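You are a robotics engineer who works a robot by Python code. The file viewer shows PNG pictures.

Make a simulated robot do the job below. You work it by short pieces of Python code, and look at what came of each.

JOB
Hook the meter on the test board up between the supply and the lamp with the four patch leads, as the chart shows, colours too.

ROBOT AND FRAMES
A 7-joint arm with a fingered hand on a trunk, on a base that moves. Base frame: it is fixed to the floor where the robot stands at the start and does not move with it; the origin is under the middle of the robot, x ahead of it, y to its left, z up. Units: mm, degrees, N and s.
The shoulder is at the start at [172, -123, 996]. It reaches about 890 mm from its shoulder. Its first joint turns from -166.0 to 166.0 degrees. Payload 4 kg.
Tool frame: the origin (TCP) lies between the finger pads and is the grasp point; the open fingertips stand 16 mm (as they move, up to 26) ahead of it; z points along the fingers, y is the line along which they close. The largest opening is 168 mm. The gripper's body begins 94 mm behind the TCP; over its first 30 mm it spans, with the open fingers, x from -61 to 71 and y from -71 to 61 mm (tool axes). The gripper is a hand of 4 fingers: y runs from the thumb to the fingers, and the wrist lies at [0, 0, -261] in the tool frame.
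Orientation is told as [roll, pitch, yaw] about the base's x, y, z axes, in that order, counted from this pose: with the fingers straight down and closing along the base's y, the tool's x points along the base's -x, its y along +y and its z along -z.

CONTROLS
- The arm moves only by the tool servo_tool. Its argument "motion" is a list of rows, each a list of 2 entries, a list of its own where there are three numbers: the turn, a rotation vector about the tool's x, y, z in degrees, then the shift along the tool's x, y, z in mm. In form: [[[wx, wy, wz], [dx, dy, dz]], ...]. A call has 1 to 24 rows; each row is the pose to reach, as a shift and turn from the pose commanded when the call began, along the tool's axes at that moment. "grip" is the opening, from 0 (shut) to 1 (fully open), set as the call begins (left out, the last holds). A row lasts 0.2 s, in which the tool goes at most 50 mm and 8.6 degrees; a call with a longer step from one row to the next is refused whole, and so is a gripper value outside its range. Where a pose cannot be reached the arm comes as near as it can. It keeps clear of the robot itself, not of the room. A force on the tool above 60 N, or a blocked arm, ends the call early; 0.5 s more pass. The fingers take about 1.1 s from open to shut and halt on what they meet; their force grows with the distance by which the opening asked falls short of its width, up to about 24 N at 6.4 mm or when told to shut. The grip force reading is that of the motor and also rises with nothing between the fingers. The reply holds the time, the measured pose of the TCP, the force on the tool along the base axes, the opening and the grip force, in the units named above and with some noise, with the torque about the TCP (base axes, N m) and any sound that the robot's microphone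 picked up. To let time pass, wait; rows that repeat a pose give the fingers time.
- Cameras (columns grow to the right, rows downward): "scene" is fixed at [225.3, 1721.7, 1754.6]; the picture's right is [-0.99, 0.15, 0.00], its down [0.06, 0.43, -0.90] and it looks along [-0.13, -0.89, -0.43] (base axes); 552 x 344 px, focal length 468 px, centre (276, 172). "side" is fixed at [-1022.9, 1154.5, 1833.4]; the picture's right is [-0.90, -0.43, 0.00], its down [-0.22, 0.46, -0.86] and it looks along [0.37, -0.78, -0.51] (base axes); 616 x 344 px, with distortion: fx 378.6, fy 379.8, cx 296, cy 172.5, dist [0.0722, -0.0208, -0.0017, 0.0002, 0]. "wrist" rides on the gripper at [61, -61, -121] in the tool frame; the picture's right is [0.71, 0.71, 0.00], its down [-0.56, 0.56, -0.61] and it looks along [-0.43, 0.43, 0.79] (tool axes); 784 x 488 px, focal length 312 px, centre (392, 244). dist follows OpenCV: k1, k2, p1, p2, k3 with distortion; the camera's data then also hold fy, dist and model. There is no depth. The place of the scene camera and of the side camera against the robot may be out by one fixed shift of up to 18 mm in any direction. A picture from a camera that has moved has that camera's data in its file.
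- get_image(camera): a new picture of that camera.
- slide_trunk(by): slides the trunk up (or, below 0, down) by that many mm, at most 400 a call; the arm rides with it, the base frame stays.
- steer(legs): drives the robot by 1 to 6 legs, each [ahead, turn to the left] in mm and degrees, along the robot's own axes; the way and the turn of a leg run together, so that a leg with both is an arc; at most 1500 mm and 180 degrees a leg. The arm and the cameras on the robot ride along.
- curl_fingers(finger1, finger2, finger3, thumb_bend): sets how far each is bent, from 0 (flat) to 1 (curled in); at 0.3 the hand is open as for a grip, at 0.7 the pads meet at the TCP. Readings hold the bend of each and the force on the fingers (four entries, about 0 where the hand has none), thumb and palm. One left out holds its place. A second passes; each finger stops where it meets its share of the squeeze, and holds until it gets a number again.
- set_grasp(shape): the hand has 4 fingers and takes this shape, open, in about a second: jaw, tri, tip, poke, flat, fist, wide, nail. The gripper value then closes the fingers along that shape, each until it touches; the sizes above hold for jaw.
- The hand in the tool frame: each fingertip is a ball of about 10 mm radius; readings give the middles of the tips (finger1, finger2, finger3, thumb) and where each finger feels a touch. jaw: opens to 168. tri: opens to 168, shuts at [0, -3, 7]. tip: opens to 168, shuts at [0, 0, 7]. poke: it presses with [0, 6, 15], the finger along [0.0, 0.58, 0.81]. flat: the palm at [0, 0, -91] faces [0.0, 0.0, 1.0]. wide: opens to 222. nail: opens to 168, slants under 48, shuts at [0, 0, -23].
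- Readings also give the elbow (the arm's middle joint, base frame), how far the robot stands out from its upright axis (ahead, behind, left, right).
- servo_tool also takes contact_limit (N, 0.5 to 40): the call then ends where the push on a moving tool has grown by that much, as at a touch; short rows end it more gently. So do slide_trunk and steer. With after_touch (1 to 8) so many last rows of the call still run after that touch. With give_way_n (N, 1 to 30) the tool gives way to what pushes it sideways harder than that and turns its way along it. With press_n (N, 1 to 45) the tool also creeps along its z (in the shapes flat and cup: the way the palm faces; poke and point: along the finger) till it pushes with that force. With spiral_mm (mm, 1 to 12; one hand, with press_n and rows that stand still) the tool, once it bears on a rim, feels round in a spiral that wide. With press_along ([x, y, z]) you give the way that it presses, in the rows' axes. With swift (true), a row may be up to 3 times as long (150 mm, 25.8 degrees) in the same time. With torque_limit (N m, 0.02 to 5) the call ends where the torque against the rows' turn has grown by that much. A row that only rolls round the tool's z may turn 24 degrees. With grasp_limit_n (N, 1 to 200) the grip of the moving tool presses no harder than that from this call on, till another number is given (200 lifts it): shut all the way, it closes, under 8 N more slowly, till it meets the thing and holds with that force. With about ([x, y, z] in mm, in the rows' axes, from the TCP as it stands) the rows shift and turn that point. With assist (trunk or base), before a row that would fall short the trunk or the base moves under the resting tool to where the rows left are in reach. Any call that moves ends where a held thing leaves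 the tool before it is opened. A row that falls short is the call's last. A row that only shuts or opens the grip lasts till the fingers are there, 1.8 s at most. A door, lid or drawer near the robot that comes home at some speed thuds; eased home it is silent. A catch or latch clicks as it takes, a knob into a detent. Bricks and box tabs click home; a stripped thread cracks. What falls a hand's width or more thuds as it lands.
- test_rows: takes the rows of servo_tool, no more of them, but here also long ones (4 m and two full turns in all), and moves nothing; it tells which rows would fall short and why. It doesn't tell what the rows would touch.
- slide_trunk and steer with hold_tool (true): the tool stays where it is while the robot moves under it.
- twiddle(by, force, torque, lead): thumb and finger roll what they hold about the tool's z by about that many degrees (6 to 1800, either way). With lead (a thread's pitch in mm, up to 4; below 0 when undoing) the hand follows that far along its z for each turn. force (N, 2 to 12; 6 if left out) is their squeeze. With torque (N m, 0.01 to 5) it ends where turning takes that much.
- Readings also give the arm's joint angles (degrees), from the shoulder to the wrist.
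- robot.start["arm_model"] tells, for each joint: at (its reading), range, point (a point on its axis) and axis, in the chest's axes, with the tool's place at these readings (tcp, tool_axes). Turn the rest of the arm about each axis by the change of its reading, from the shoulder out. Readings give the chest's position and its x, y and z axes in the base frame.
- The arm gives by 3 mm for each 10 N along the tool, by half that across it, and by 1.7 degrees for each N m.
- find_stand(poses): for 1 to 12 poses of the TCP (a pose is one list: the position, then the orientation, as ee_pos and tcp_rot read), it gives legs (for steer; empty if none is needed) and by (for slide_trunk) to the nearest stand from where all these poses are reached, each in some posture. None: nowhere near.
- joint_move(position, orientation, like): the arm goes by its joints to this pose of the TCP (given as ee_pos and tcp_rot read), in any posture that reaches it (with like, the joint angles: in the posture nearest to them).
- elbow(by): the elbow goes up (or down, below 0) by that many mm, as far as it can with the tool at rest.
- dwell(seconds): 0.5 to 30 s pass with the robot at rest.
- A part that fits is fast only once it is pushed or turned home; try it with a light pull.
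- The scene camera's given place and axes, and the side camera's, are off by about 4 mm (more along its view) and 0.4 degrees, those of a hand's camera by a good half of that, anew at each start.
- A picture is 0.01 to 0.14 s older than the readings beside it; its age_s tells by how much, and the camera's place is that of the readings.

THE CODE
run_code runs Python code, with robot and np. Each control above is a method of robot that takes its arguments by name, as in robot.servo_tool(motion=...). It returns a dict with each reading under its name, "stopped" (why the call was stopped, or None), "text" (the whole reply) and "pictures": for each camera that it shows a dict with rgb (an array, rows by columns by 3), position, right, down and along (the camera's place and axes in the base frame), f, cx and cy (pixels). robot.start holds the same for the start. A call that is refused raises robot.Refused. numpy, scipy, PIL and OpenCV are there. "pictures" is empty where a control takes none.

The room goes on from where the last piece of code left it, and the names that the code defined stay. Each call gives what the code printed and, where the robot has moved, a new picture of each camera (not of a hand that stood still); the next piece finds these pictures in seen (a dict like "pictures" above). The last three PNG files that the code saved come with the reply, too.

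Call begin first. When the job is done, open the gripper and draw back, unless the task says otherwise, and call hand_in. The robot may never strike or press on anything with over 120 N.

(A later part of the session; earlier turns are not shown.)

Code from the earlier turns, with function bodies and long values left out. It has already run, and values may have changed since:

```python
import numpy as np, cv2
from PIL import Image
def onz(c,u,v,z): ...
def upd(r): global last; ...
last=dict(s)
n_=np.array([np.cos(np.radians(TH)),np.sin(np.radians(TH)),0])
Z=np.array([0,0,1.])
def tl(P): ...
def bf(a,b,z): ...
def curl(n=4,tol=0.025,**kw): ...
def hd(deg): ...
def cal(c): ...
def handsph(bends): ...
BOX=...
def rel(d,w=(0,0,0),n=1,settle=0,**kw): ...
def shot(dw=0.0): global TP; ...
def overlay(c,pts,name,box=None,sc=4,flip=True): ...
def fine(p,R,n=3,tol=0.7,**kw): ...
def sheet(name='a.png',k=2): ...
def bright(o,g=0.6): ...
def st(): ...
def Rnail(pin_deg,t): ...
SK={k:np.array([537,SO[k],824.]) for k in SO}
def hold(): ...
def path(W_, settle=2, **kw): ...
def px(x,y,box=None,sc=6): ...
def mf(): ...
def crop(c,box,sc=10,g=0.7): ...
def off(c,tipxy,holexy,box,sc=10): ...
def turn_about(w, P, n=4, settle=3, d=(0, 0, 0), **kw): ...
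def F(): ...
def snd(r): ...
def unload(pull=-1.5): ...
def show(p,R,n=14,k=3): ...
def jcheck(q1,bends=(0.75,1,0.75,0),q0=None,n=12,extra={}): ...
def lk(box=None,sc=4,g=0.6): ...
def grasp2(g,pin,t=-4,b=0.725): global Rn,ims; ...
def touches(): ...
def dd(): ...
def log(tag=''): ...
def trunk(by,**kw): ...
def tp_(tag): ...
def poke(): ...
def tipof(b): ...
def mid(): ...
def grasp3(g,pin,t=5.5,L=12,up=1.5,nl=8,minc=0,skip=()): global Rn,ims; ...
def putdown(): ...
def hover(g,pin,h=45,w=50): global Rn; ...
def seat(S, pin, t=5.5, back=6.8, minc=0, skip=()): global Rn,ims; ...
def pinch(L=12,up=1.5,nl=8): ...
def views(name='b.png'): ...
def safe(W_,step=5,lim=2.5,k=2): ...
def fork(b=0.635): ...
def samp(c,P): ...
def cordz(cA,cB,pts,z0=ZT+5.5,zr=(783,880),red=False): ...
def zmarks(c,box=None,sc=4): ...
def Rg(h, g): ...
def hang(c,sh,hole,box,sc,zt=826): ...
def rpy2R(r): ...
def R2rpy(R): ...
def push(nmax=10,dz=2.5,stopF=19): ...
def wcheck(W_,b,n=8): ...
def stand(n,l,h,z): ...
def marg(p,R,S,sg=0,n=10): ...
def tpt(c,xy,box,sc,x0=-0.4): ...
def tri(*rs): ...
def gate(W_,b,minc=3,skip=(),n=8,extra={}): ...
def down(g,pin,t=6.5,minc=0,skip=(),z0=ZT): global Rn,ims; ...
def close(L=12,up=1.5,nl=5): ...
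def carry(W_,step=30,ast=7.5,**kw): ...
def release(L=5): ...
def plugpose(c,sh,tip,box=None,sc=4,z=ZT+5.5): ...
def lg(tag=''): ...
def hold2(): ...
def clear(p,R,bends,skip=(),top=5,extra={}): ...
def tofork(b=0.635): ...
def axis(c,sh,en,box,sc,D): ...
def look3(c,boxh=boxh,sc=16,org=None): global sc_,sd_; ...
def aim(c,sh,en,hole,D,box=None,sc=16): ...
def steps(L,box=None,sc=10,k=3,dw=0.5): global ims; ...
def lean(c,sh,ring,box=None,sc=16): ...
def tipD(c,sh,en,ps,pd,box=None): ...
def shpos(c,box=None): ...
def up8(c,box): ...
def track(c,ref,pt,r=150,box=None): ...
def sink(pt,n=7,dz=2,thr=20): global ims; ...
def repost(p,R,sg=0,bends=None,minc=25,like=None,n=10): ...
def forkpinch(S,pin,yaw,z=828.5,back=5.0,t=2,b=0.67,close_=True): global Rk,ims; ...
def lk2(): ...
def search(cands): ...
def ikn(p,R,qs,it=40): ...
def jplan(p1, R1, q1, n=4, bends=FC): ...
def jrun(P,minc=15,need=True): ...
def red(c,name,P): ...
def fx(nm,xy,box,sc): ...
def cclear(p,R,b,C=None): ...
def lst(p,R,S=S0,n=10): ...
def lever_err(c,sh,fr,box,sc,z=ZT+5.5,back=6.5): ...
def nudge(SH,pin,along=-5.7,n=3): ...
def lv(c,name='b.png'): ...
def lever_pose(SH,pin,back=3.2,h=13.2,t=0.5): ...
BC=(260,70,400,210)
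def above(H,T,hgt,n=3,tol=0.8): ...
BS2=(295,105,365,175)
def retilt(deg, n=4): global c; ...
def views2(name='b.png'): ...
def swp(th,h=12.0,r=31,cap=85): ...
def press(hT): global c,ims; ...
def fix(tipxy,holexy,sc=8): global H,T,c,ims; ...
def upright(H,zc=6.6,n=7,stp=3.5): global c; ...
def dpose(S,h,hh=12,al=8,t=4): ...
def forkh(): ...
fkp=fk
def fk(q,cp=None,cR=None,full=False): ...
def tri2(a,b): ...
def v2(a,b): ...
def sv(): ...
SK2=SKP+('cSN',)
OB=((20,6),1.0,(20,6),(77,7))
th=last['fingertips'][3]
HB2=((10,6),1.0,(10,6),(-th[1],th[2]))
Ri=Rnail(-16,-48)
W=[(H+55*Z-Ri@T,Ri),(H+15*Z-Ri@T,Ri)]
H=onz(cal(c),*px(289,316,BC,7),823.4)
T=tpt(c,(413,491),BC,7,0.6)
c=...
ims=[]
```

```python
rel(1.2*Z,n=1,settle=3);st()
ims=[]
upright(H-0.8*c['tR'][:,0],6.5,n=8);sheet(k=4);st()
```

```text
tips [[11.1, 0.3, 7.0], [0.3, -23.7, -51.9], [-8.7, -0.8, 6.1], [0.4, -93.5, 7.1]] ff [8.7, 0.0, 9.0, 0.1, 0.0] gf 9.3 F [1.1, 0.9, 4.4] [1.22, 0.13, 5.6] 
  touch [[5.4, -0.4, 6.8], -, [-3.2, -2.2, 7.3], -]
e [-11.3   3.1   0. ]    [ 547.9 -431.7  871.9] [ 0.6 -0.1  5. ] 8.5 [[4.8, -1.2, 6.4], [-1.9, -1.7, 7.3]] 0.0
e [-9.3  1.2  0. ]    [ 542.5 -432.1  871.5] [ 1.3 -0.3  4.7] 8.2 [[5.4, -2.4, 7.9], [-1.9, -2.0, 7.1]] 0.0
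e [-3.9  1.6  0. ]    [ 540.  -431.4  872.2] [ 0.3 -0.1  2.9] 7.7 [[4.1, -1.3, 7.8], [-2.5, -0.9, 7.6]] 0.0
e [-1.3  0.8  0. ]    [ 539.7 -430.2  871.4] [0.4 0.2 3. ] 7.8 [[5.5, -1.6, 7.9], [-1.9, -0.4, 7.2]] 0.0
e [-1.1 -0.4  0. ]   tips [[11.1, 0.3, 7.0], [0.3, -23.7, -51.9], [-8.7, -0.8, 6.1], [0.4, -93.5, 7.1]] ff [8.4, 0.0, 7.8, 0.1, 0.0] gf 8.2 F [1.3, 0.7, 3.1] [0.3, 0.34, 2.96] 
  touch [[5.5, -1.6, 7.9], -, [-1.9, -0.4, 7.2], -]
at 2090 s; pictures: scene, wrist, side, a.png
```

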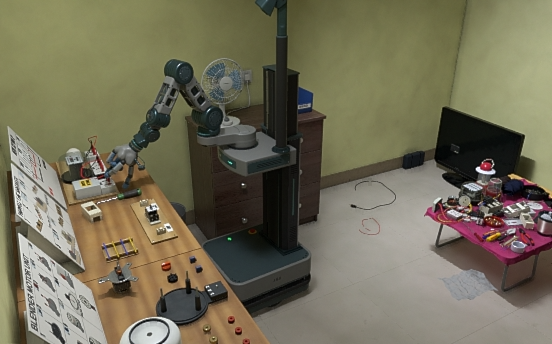

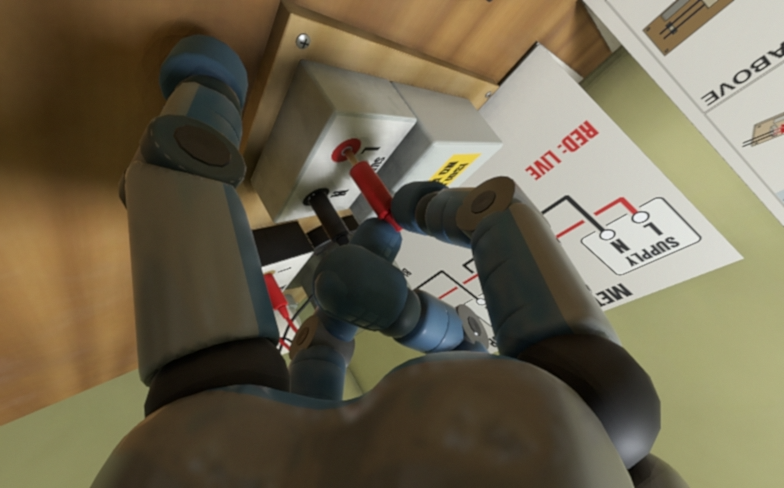

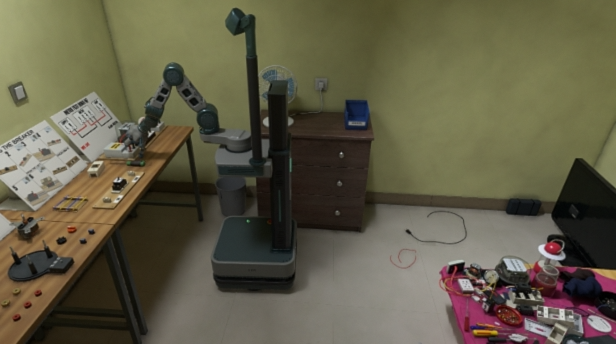

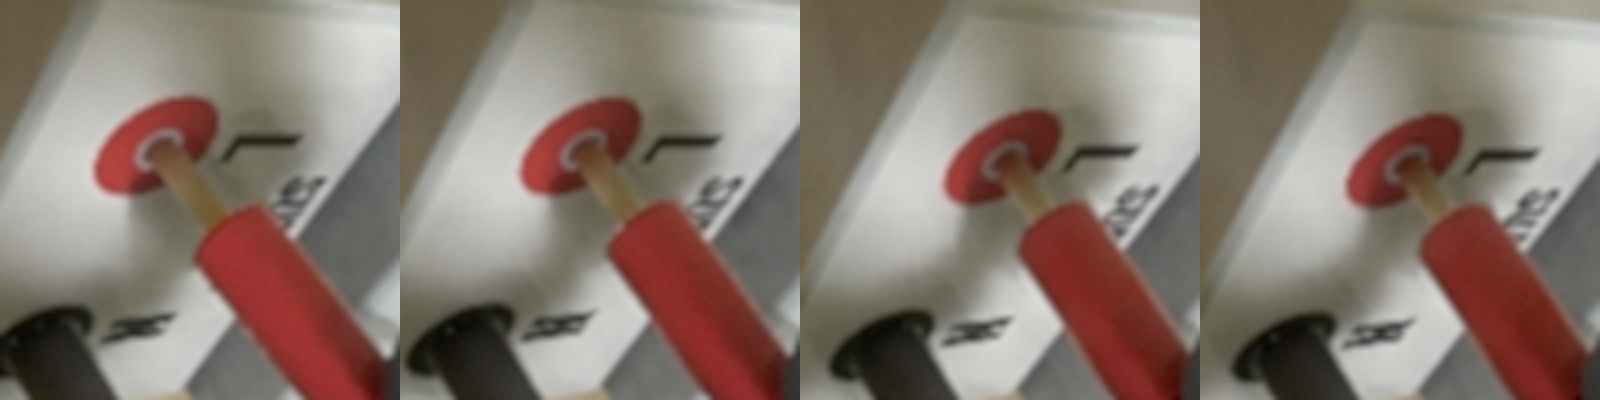

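```python
push(1)
upd(robot.curl_fingers(thumb_bend=0.385));st()
c=shot();th=last['fingertips'][3];print(clear(c['tp']-10*Z,c['tR'],((10,6),1.0,(10,6),(-th[1],th[2])),skip=SK2,top=3))
c=push(10);st();Image.fromarray(crop(c,(280,100,420,260),6)).save('a.png')
```

```text
[ 538.7 -430.3  869. ] [ 0.6 -0.1  3. ] [] 7.8 [[4.4, -0.9, 7.6], [-2.3, -1.0, 6.7]]
  tips [[11.1, 0.3, 7.0], [0.3, -23.7, -51.9], [-8.7, -0.8, 6.1], [0.3, -81.1, 6.7]] ff [8.0, 0.1, 7.5, 0.1, 0.0] gf 8.0 F [0.7, -0.4, 2.2] [0.16, 0.36, 2.44] 
  touch [[4.2, -0.5, 7.7], -, [-2.8, -1.0, 7.6], -]
[(5.9, 'pSN', 'f3dist0.4'), (8.8, 'table', 'f4tip'), (9.7, 'board', 'f4tip')]
[ 539.2 -431.3  867.1] [0.6 0.1 2.8] [] 7.5 [[4.7, -0.9, 8.0], [-2.0, -1.8, 7.6]]
[ 537.5 -430.6  865.8] [0.3 0.1 4.9] [] 8.1 [[3.7, -0.8, 8.0], [-3.7, -1.5, 6.8]]
[ 539.  -429.8  863.5] [ 0.4 -0.2  9.1] [] 9.9 [[4.4, -2.1, 7.7], [-3.1, -1.3, 6.8]]
[ 539.1 -429.8  862.8] [-0.2 -0.3 10.5] [] 10.8 [[5.5, -1.9, 7.5], [-3.4, -1.6, 7.6]]
[ 539.7 -430.5  860.4] [0.2 0.2 9.6] ['heard: snap'] 10.1 [[3.8, -1.8, 8.3], [-3.7, -2.0, 6.2]]
[ 537.8 -429.3  858.9] [-0.6 -0.9 12.6] [] 11.1 [[4.6, -1.5, 8.0], [-4.2, -2.0, 7.7]]
[ 539.9 -430.   858.5] [-0.7 -0.3 17.1] [] 13.6 [[5.2, -2.4, 8.3], [-3.8, -2.1, 8.1]]
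[ 539.8 -429.4  857.4] [-1.5 -0.5 21.8] [] 15.1 [[5.8, -2.5, 7.4], [-5.3, -2.0, 8.7]]
  tips [[10.0, 0.2, 6.2], [0.3, -23.7, -51.9], [-9.9, -0.3, 3.8], [0.3, -77.1, 6.6]] ff [15.1, 0.0, 16.0, 0.0, 0.1] gf 15.1 F [-0.4, -0.7, 21.5] [-1.24, -1.03, 21.76] 
  touch [[5.8, -2.5, 7.4], -, [-5.3, -2.0, 8.7], -]
at 2103 s; pictures: scene, wrist, side, a.png
```

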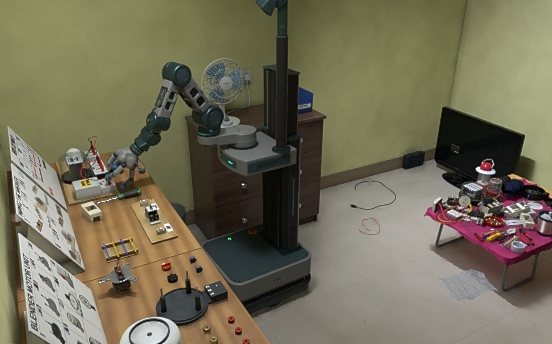

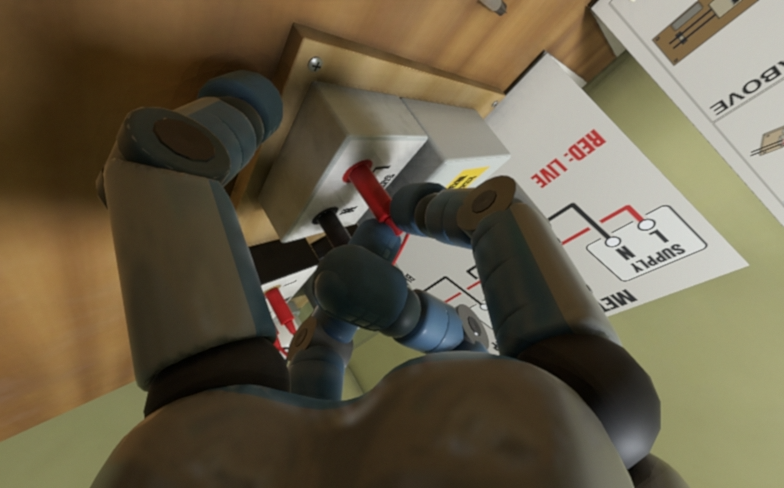

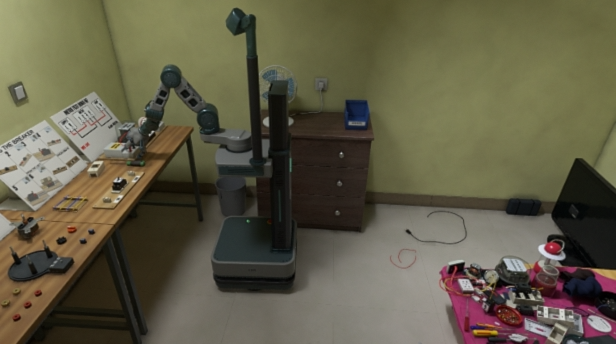

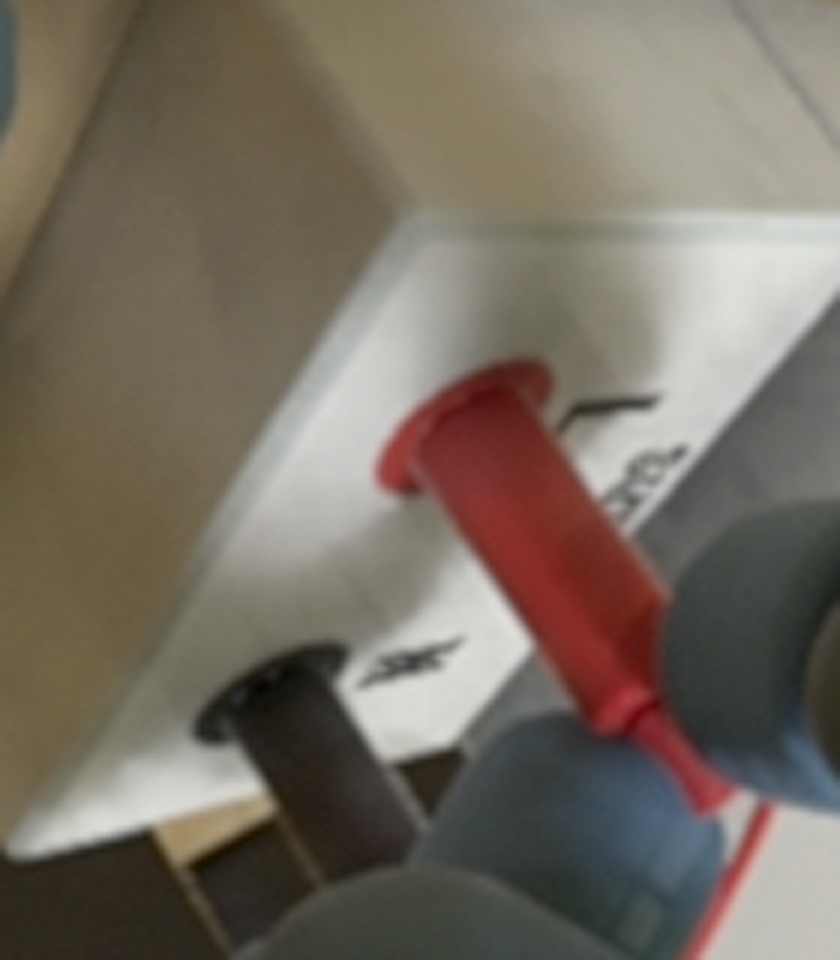

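```python
unload(pull=-1.0)
upd(robot.curl_fingers(finger1=0.68,finger3=0.68));curl(finger1=0.655,finger3=0.655);st()
c=shot();p0,R0_=c['tp'],c['tR'];ims=[]
for d,z in ((15,3),(40,12)):
    c=path([(p0-d*hd(-16)+z*Z,Ri)],step=6);st();ims.append(crop(c,(250,110,450,330),5))
sheet(k=2);views()
```

```text
up [ 533.8 -428.4  862.3] [ 0.4 -0.7 13.4] [] 11.9
  up [ 532.9 -427.8  865.2] [-0.5 -0.   6.2] [] 8.6
  up [ 533.4 -428.5  864.6] [-0.8 -0.6  1. ] [] 7.1
  up [ 533.6 -428.4  865. ] [-0.8 -0.7 -2.4] [] 6.5
fingers gap 64.7 bend [0.65, 1.0, 0.65, 0.37] tips [[20.2, 0.6, 6.1], [0.3, -23.7, -51.9], [-19.6, -0.4, 6.9], [0.3, -77.1, 6.6]] gf 0.0 [0.1, 0.0, 0.1, 0.0, 0.1, 0.0]
  tips [[20.2, 0.6, 6.1], [0.3, -23.7, -51.9], [-19.6, -0.4, 6.9], [0.3, -77.1, 6.6]] ff [0.1, 0.0, 0.1, 0.0, 0.1] gf 0.0 F [0.5, -0.9, -0.6] [0.08, 0.13, -0.02] 
  touch 
at [ 518.39 -423.5   867.66] err [-0.26  0.73 -0.42] 0.3 q [  8. -23.  23. 136.  25. -20.  32.] hold 0.0 chest 1061.1
  tips [[20.2, 0.6, 6.1], [0.3, -23.7, -51.9], [-19.6, -0.4, 6.9], [0.3, -77.1, 6.6]] ff [0.0, 0.1, 0.0, 0.0, 0.0] gf 0.0 F [0.2, 0.1, 0.6] [-0.19, 0.11, 0.31] 
  touch 
at [ 493.82 -417.47  877.16] err [-0.79 -0.13  0.09] 0.4 q [  6. -23.  18. 142.  27. -20.  35.] hold 0.0 chest 1061.1
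  tips [[20.2, 0.6, 6.1], [0.3, -23.7, -51.9], [-19.6, -0.4, 6.9], [0.3, -77.1, 6.6]] ff [0.0, 0.1, 0.0, 0.1, 0.1] gf 0.0 F [0.0, 0.5, 0.1] [-0.38, -0.34, 0.64] 
  touch
at 2112 s; pictures: scene, wrist, side, a.png, b.png
```

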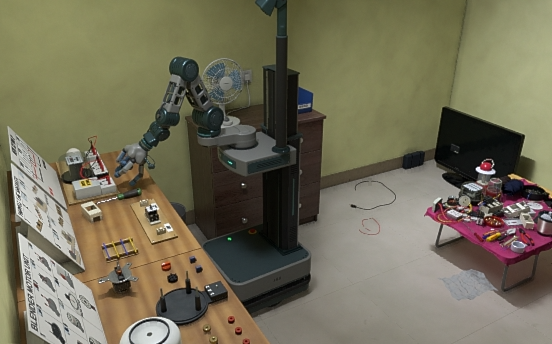

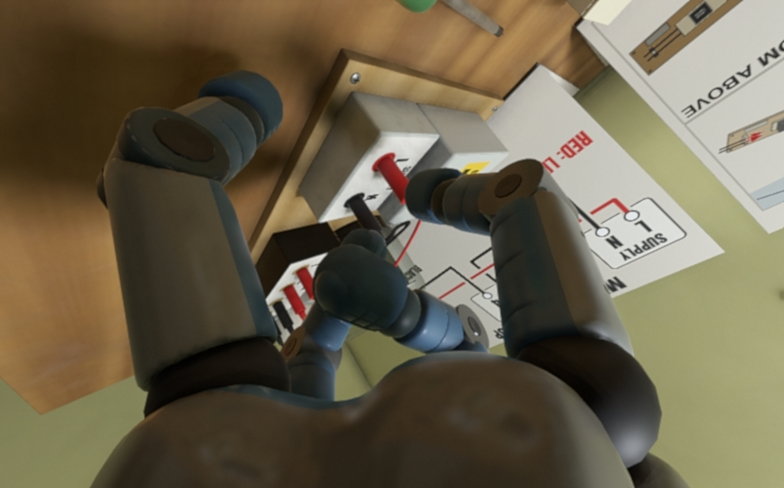

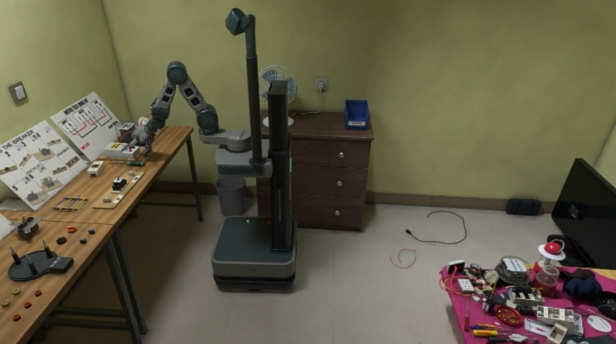

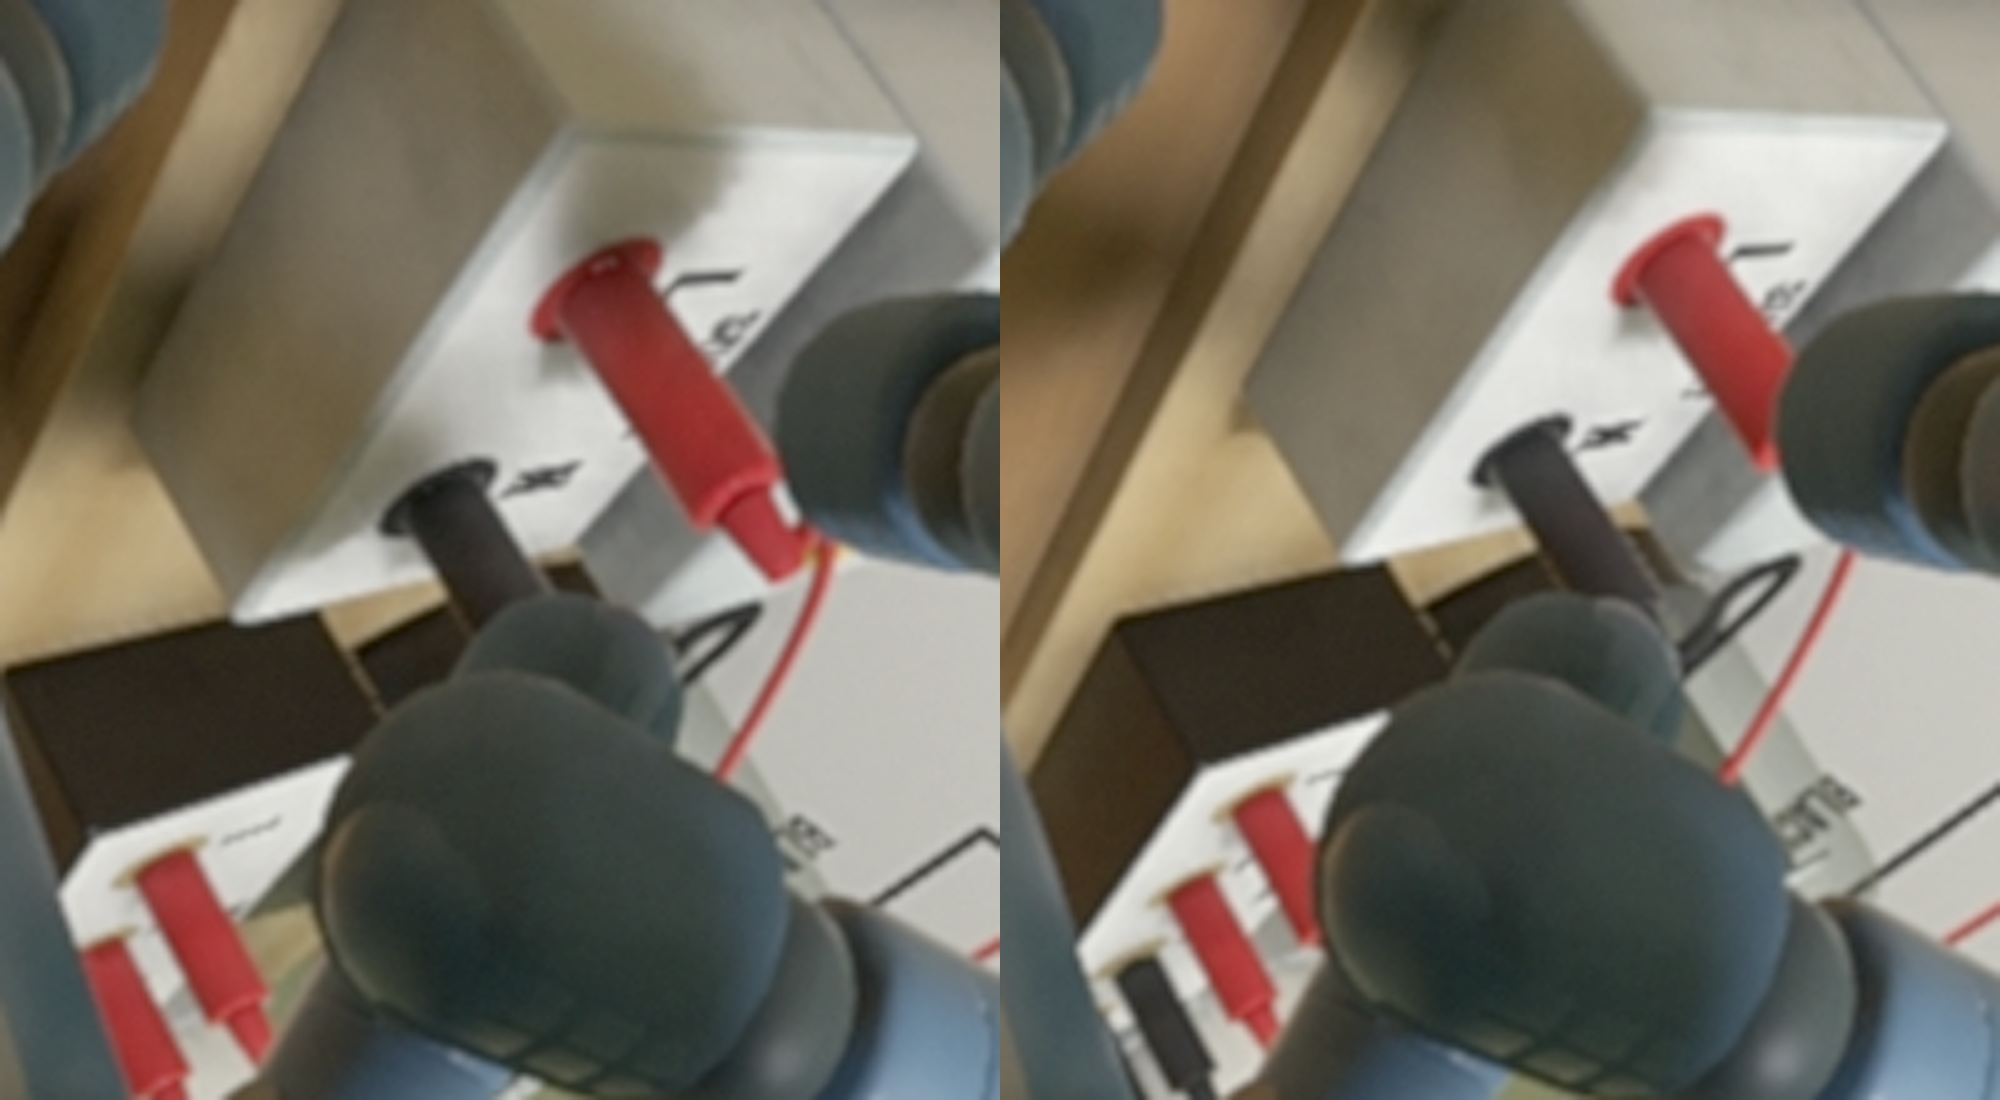

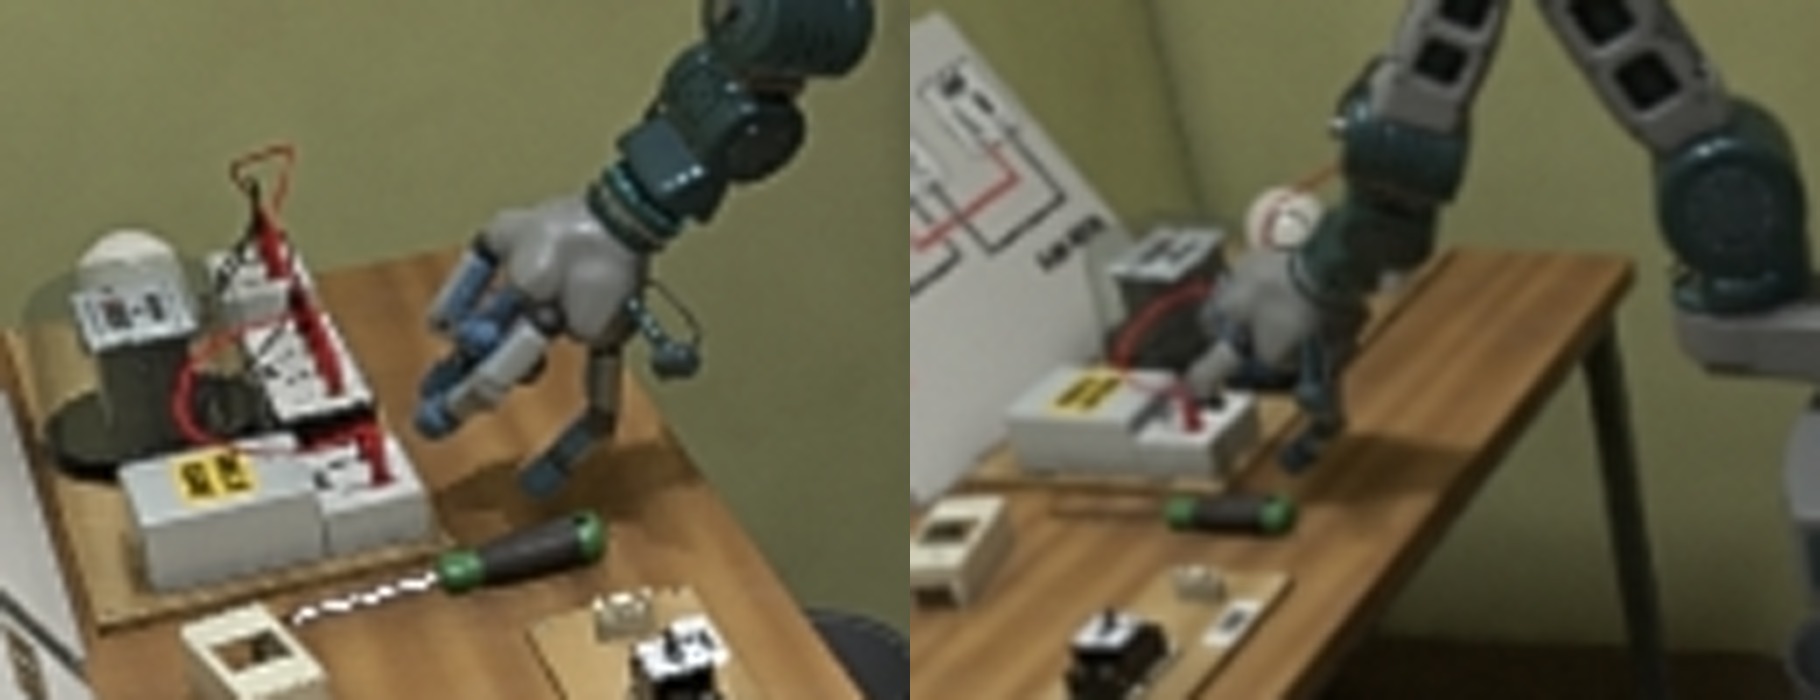

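```python
BOX['pSL']=(531,546,-437,-422,823,868)
W=[fkp(492,-425,905,-14,-44),fkp(485,-520,905,-8,-44),fkp(478,-600,900,-2,-48),fkp(475,-654,885,0,-52)]
gate(W,OB,8)
c=path(W,step=12);st()
Image.fromarray(crop(c,(230,90,490,350),5)).save('a.png');views()
```

```text
(26.8, 'pSL', 'f1tip') (34.0, 'cSN', 'f1tip') (38.7, 'cSN', 'f1tip') (30.0, 'archR2', 'f3tip') every row is in reach
at [ 472.2  -652.38  889.28] err [2.32 1.62 0.28] 0.2 q [ 57. -26.  24. 130. -24. -21. -28.] hold 0.0 chest 1061.1
  tips [[20.2, 0.6, 6.1], [0.3, -23.7, -51.9], [-19.6, -0.4, 6.9], [0.3, -77.1, 6.6]] ff [0.1, 0.1, 0.0, 0.0, 0.0] gf 0.1 F [-0.1, -0.3, 0.2] [0.17, 0.0, -0.01] 
  touch
at 2118 s; pictures: scene, wrist, side, a.png, b.png
```

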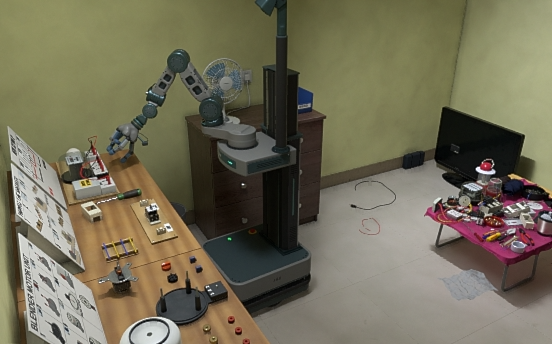

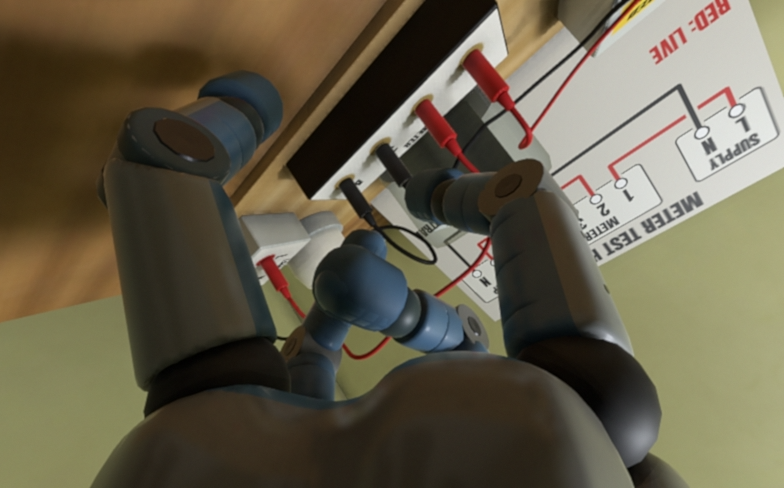

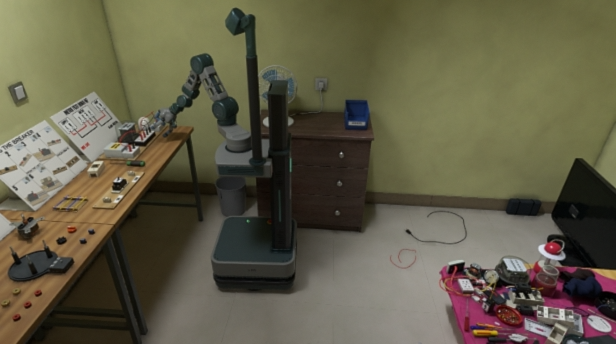

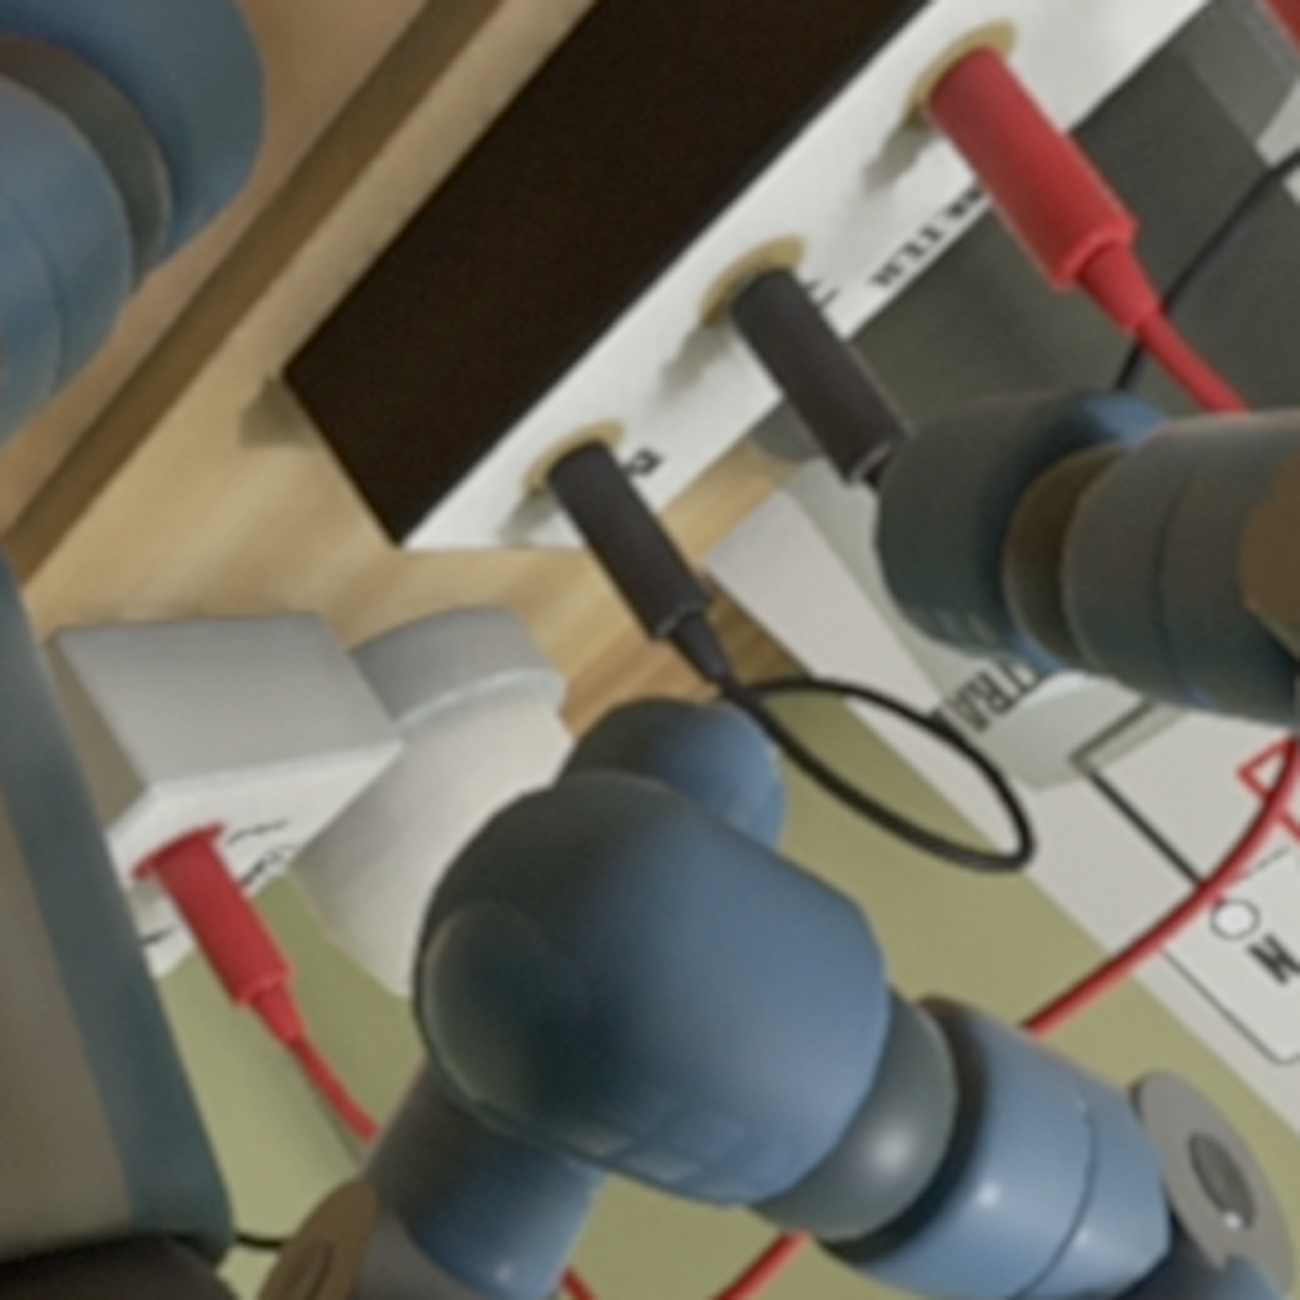

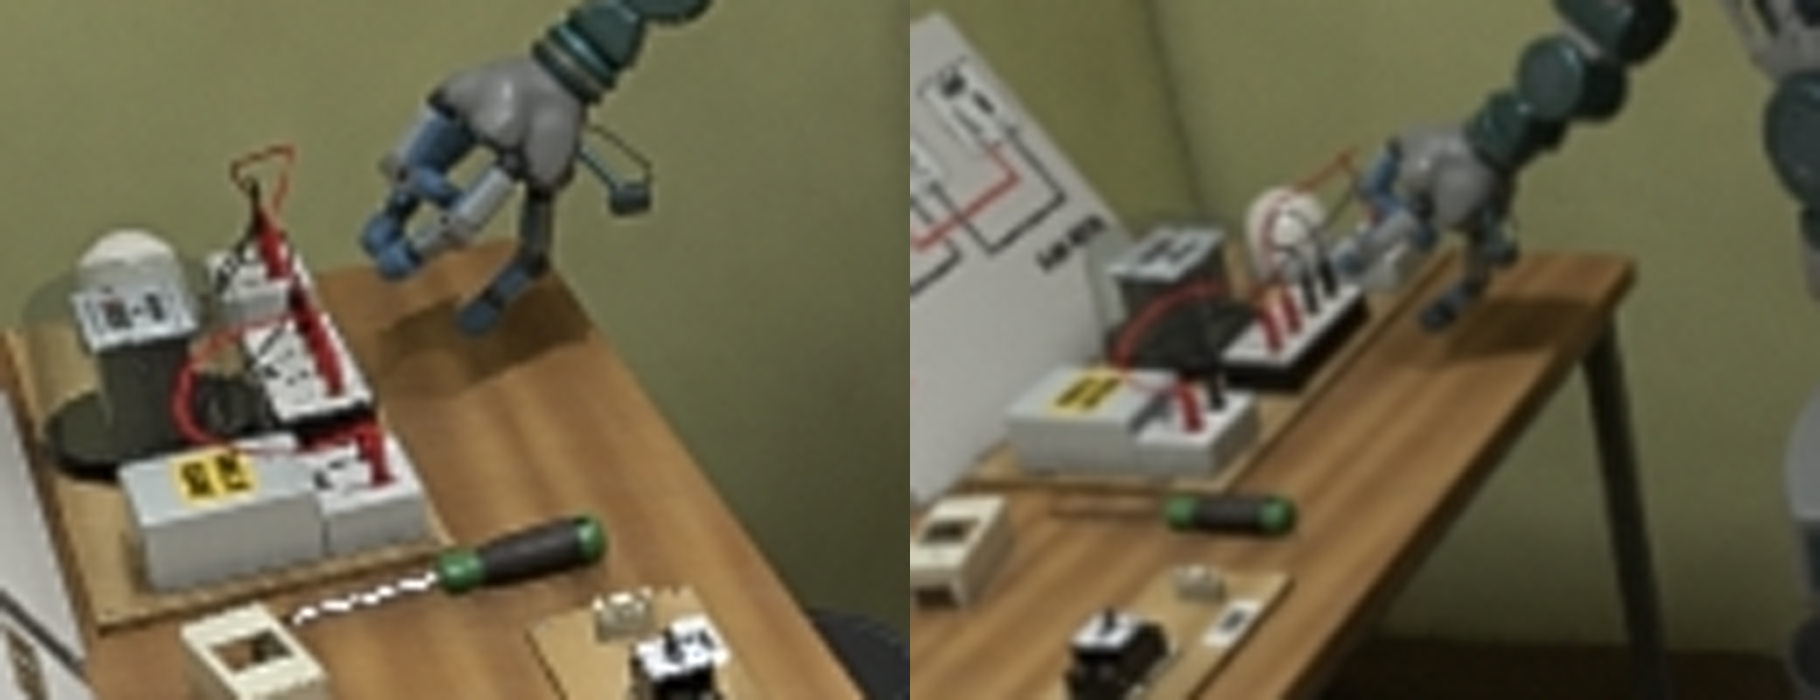

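```python
bx=(230,90,490,350)
PM={k:onz(cal(c),*px(*xy,bx,5),823.4) for k,xy in {'M2':(961,74),'M3':(752,281),'M4':(573,456)}.items()};print({k:tl(v).round(1) for k,v in PM.items()},SK)
def nb(p,R,bends):
    S,nm=handsph(bends);C=np.array(p)+S[:,:3]@R.T;out=[]
    for k in('M2','M4'):
        q=bf(*SK[k][:2],0);r=np.hypot(*(C-q)[:,:2].T)
        for rad,z0,z1,lab in((5.5,823,854,'body'),(3.2,854,864,'relief'),(1.7,864,895,'cord')):
            d=np.hypot(np.maximum(r-rad,0),np.maximum(np.maximum(z0-C[:,2],C[:,2]-z1),0))-S[:,3];i=d.argmin();out.append((round(float(d[i]),1),k,lab,nm[i]))
    return sorted(out)[:2]
for t in (40,51,60,68):
    R=Rnail(0,-t);p=bf(*SK['M3'][:2],859)-R@np.array([0,0,6.5])
    print(t,[nb(p,R,((g,6.5),1.0,(g,6.5),(70,7))) for g in (16,11)],clear(p,R,((11,6.5),1.0,(11,6.5),(70,7)),skip=SK2+('pM2','pM3','pM4'),top=2))
```

```text
{'M2': array([ 535.8, -614.9,  823.4]), 'M3': array([ 535.1, -653.6,  823.4]), 'M4': array([ 533.9, -691.5,  823.4])} {'SL': array([ 538.4, -429.4,  823.4]), 'SN': array([ 537.8, -469.4,  823.4]), 'M1': array([ 536.17, -577.9 ,  823.4 ]), 'M2': array([ 535.6, -616.1,  823.4]), 'M3': array([ 535.03, -654.2 ,  823.4 ]), 'M4': array([ 534.45, -692.4 ,  823.4 ]), 'LL': array([ 532.83, -800.8 ,  823.4 ]), 'LN': array([ 532.23, -840.9 ,  823.4 ])}
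40 [[(1.2, 'M4', 'cord', 'f3dist0.4'), (2.1, 'M2', 'cord', 'f1dist0.4')], [(4.2, 'M4', 'cord', 'f3dist0.4'), (4.9, 'M2', 'cord', 'f1dist0.4')]] [(22.3, 'metT', 'f4tip'), (22.9, 'board', 'f4tip')]
51 [[(2.8, 'M4', 'relief', 'f3dist0.2'), (3.2, 'M2', 'relief', 'f1dist0.2')], [(6.0, 'M4', 'cord', 'f3dist0.4'), (6.0, 'M4', 'relief', 'f3dist0.4')]] [(9.6, 'board', 'f4tip'), (12.6, 'metT', 'f4tip')]
60 [[(3.1, 'M4', 'relief', 'f3dist0.2'), (3.6, 'M2', 'relief', 'f1dist0.2')], [(6.4, 'M4', 'relief', 'f3dist0.4'), (7.2, 'M2', 'relief', 'f1dist0.4')]] [(-0.0, 'board', 'f4tip'), (3.5, 'metT', 'f4tip')]
68 [[(3.4, 'M4', 'relief', 'f3dist0.2'), (3.9, 'M2', 'relief', 'f1dist0.2')], [(6.9, 'M4', 'relief', 'f3dist0.4'), (7.6, 'M4', 'body', 'f3dist0.2')]] [(-5.3, 'metT', 'f4tip'), (-4.6, 'board', 'f4tip')]
at 2118 s; pictures: none, as the robot has not moved
```

```python
curl(finger1=0.67,finger3=0.67,thumb_bend=0.40,tol=0.01);st()
H=(PM['M3']+bf(*SK['M3']))/2;Ri=Rnail(0,-51)
def at3(dn,z): 
    G=H+dn*n_;G[2]=z;return G-Ri@np.array([0,0,6.5]),Ri
c=path([at3(-35,870)],step=8);c=fine(*at3(-20,866));st()
Image.fromarray(crop(c,(300,110,480,290),6)).save('a.png')
t=np.array(last['fingertips']);print([tl(c['tp']+c['tR']@x).round(1) for x in t])
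```

```text
fingers gap 59.4 bend [0.67, 1.0, 0.67, 0.4] tips [[16.4, 0.6, 6.3], [0.3, -23.7, -51.9], [-15.6, 0.1, 7.4], [0.1, -72.2, 6.4]] gf 0.1 [0.1, 0.0, 0.1, 0.0, 0.0, 0.0]
  tips [[16.4, 0.6, 6.3], [0.3, -23.7, -51.9], [-15.6, 0.1, 7.4], [0.1, -72.2, 6.4]] ff [0.1, 0.0, 0.1, 0.0, 0.0] gf 0.1 F [-0.3, 0.3, 0.7] [0.36, 0.19, 0.04] 
  touch 
Traceback (most recent call last):
  File "code366", line 5, in <module>
    c=path([at3(-35,870)],step=8);c=fine(*at3(-20,866));st()
  File "code65", line 16, in path
    c=shot();print('at',tl(c['tp']),'err',tl(c['tp']-W_[-1][0]),'%.1f'%np.degrees(Rot.from_matrix(W_[-1][1]@c['tR'].T).magnitude()),'q',np.round(last['joint angles']),'hold',hold(),'chest',last['chest position'][2]);return c
  File "code18", line 10, in shot
    R=camR(c)@RM.T;c['tR']=R;c['tp']=c['position']-R@PM;c['tips']=np.array(last['fingertips'])
                                                   ~^~~
ValueError: matmul: Input operand 1 does not have enough dimensions (has 0, gufunc core with signature (n?,k),(k,m?)->(n?,m?) requires 1)
at 2120 s; pictures: scene, wrist, side
```

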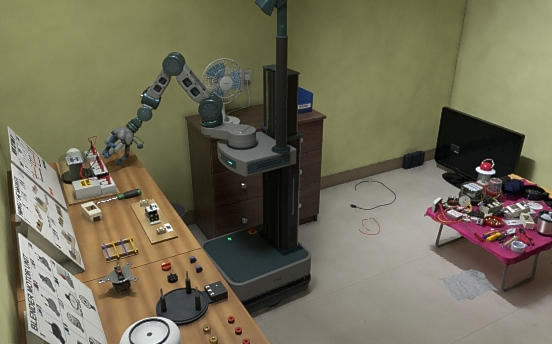

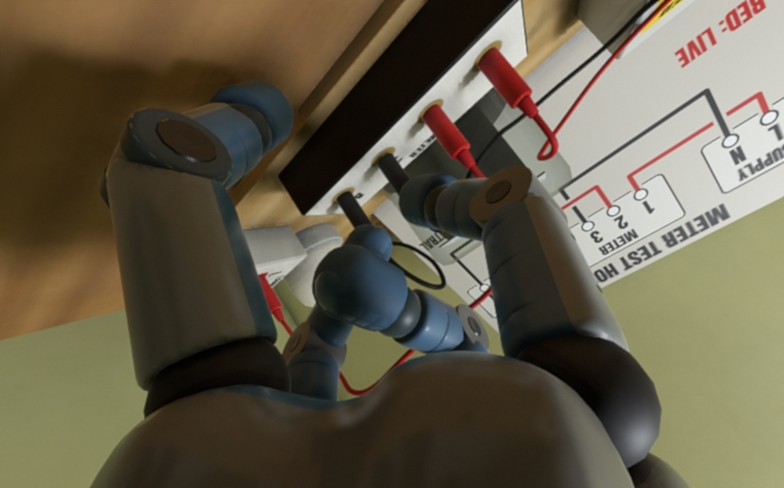

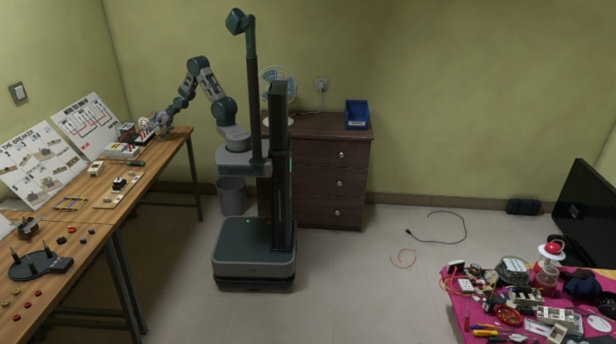

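```python
SKM=PM
PM=c['tR'].T@(c['position']-c['tp']);print(PM)
import dis,types
mine={'P','RK','DB','OB','S','R','B','t','h','r','d','s_','bx','nb','th','e','W','SK2','sv','v2','tri2','dpose','forkh','fkp','at3','G','p','p0','R0_','pl','Rl','pd_','SHr','SHf','HB2','Ri','P_','k','w','b','z','f','n','l','zc','bn','v','hT','SH','pin'}
def gl(co):
    s=set(i.argval for i in dis.get_instructions(co) if i.opname=='LOAD_GLOBAL')
    for k in co.co_consts:
        if isinstance(k,types.CodeType):s|=gl(k)
    return s
for fn in ['shot','path','fine','rel','go','pose','cal','camtool','onz','ray','clear','_clear0','handsph','_tipof','testpath','gate','push','unload','upright','above','curl','ft','upd','snd','tl','bf','hd','interp','views','views2','img','camR','F','st']:
    print(fn,gl(globals()[fn].__code__)&mine,end='; ')
c=shot();print(tl(c['tp']+c['tR']@np.array([0,0,6.5])))
```

```text
[  61.  -61. -121.]
shot set(); path set(); fine set(); rel set(); go set(); pose set(); cal set(); camtool set(); onz set(); ray set(); clear set(); _clear0 set(); handsph set(); _tipof set(); testpath set(); gate set(); push set(); unload set(); upright set(); above set(); curl set(); ft set(); upd set(); snd set(); tl set(); bf set(); hd set(); interp set(); views set(); views2 set(); img set(); camR set(); F set(); st set(); [ 498.27 -658.28  869.49]
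at 2120 s; pictures: none, as the robot has not moved
```

```python
c=fine(*at3(-32,867));c=fine(*at3(-20,866));st()
def fpos(k=3):
    return np.mean([(lambda c:c['tp']+c['tR']@((np.array(last['fingertips'][0])+last['fingertips'][2])/2))(shot()) for i in range(k)],0)
print(tl(fpos()),tl(H))
c=shot();B3=(300,110,480,290)
o=overlay(c,[H,H+30*Z,H+42*Z],None,B3,6);Image.fromarray(bright(o,0.7)).save('a.png')
```

```text
at [ 497.84 -653.41  870.74] err [-0.19  0.48 -0.35] F [-0.4, -0.3, -0.3] q [ 54. -24.  30. 124. -23. -20. -26.] 
at [ 511.01 -652.98  868.45] err [ 0.98  0.91 -1.64] F [0.3, 0.1, -1.0] q [ 54. -24.  32. 121. -23. -19. -26.] 
  tips [[16.4, 0.6, 6.3], [0.3, -23.7, -51.9], [-15.6, 0.1, 7.4], [0.1, -72.2, 6.4]] ff [0.0, 0.1, 0.0, 0.0, 0.1] gf 0.1 F [0.3, 0.1, -1.0] [0.13, 0.33, 0.25] 
  touch 
[ 516.57 -652.51  864.45] [ 535.08 -653.88  823.4 ]
at 2123 s; pictures: scene, wrist, side, a.png
```

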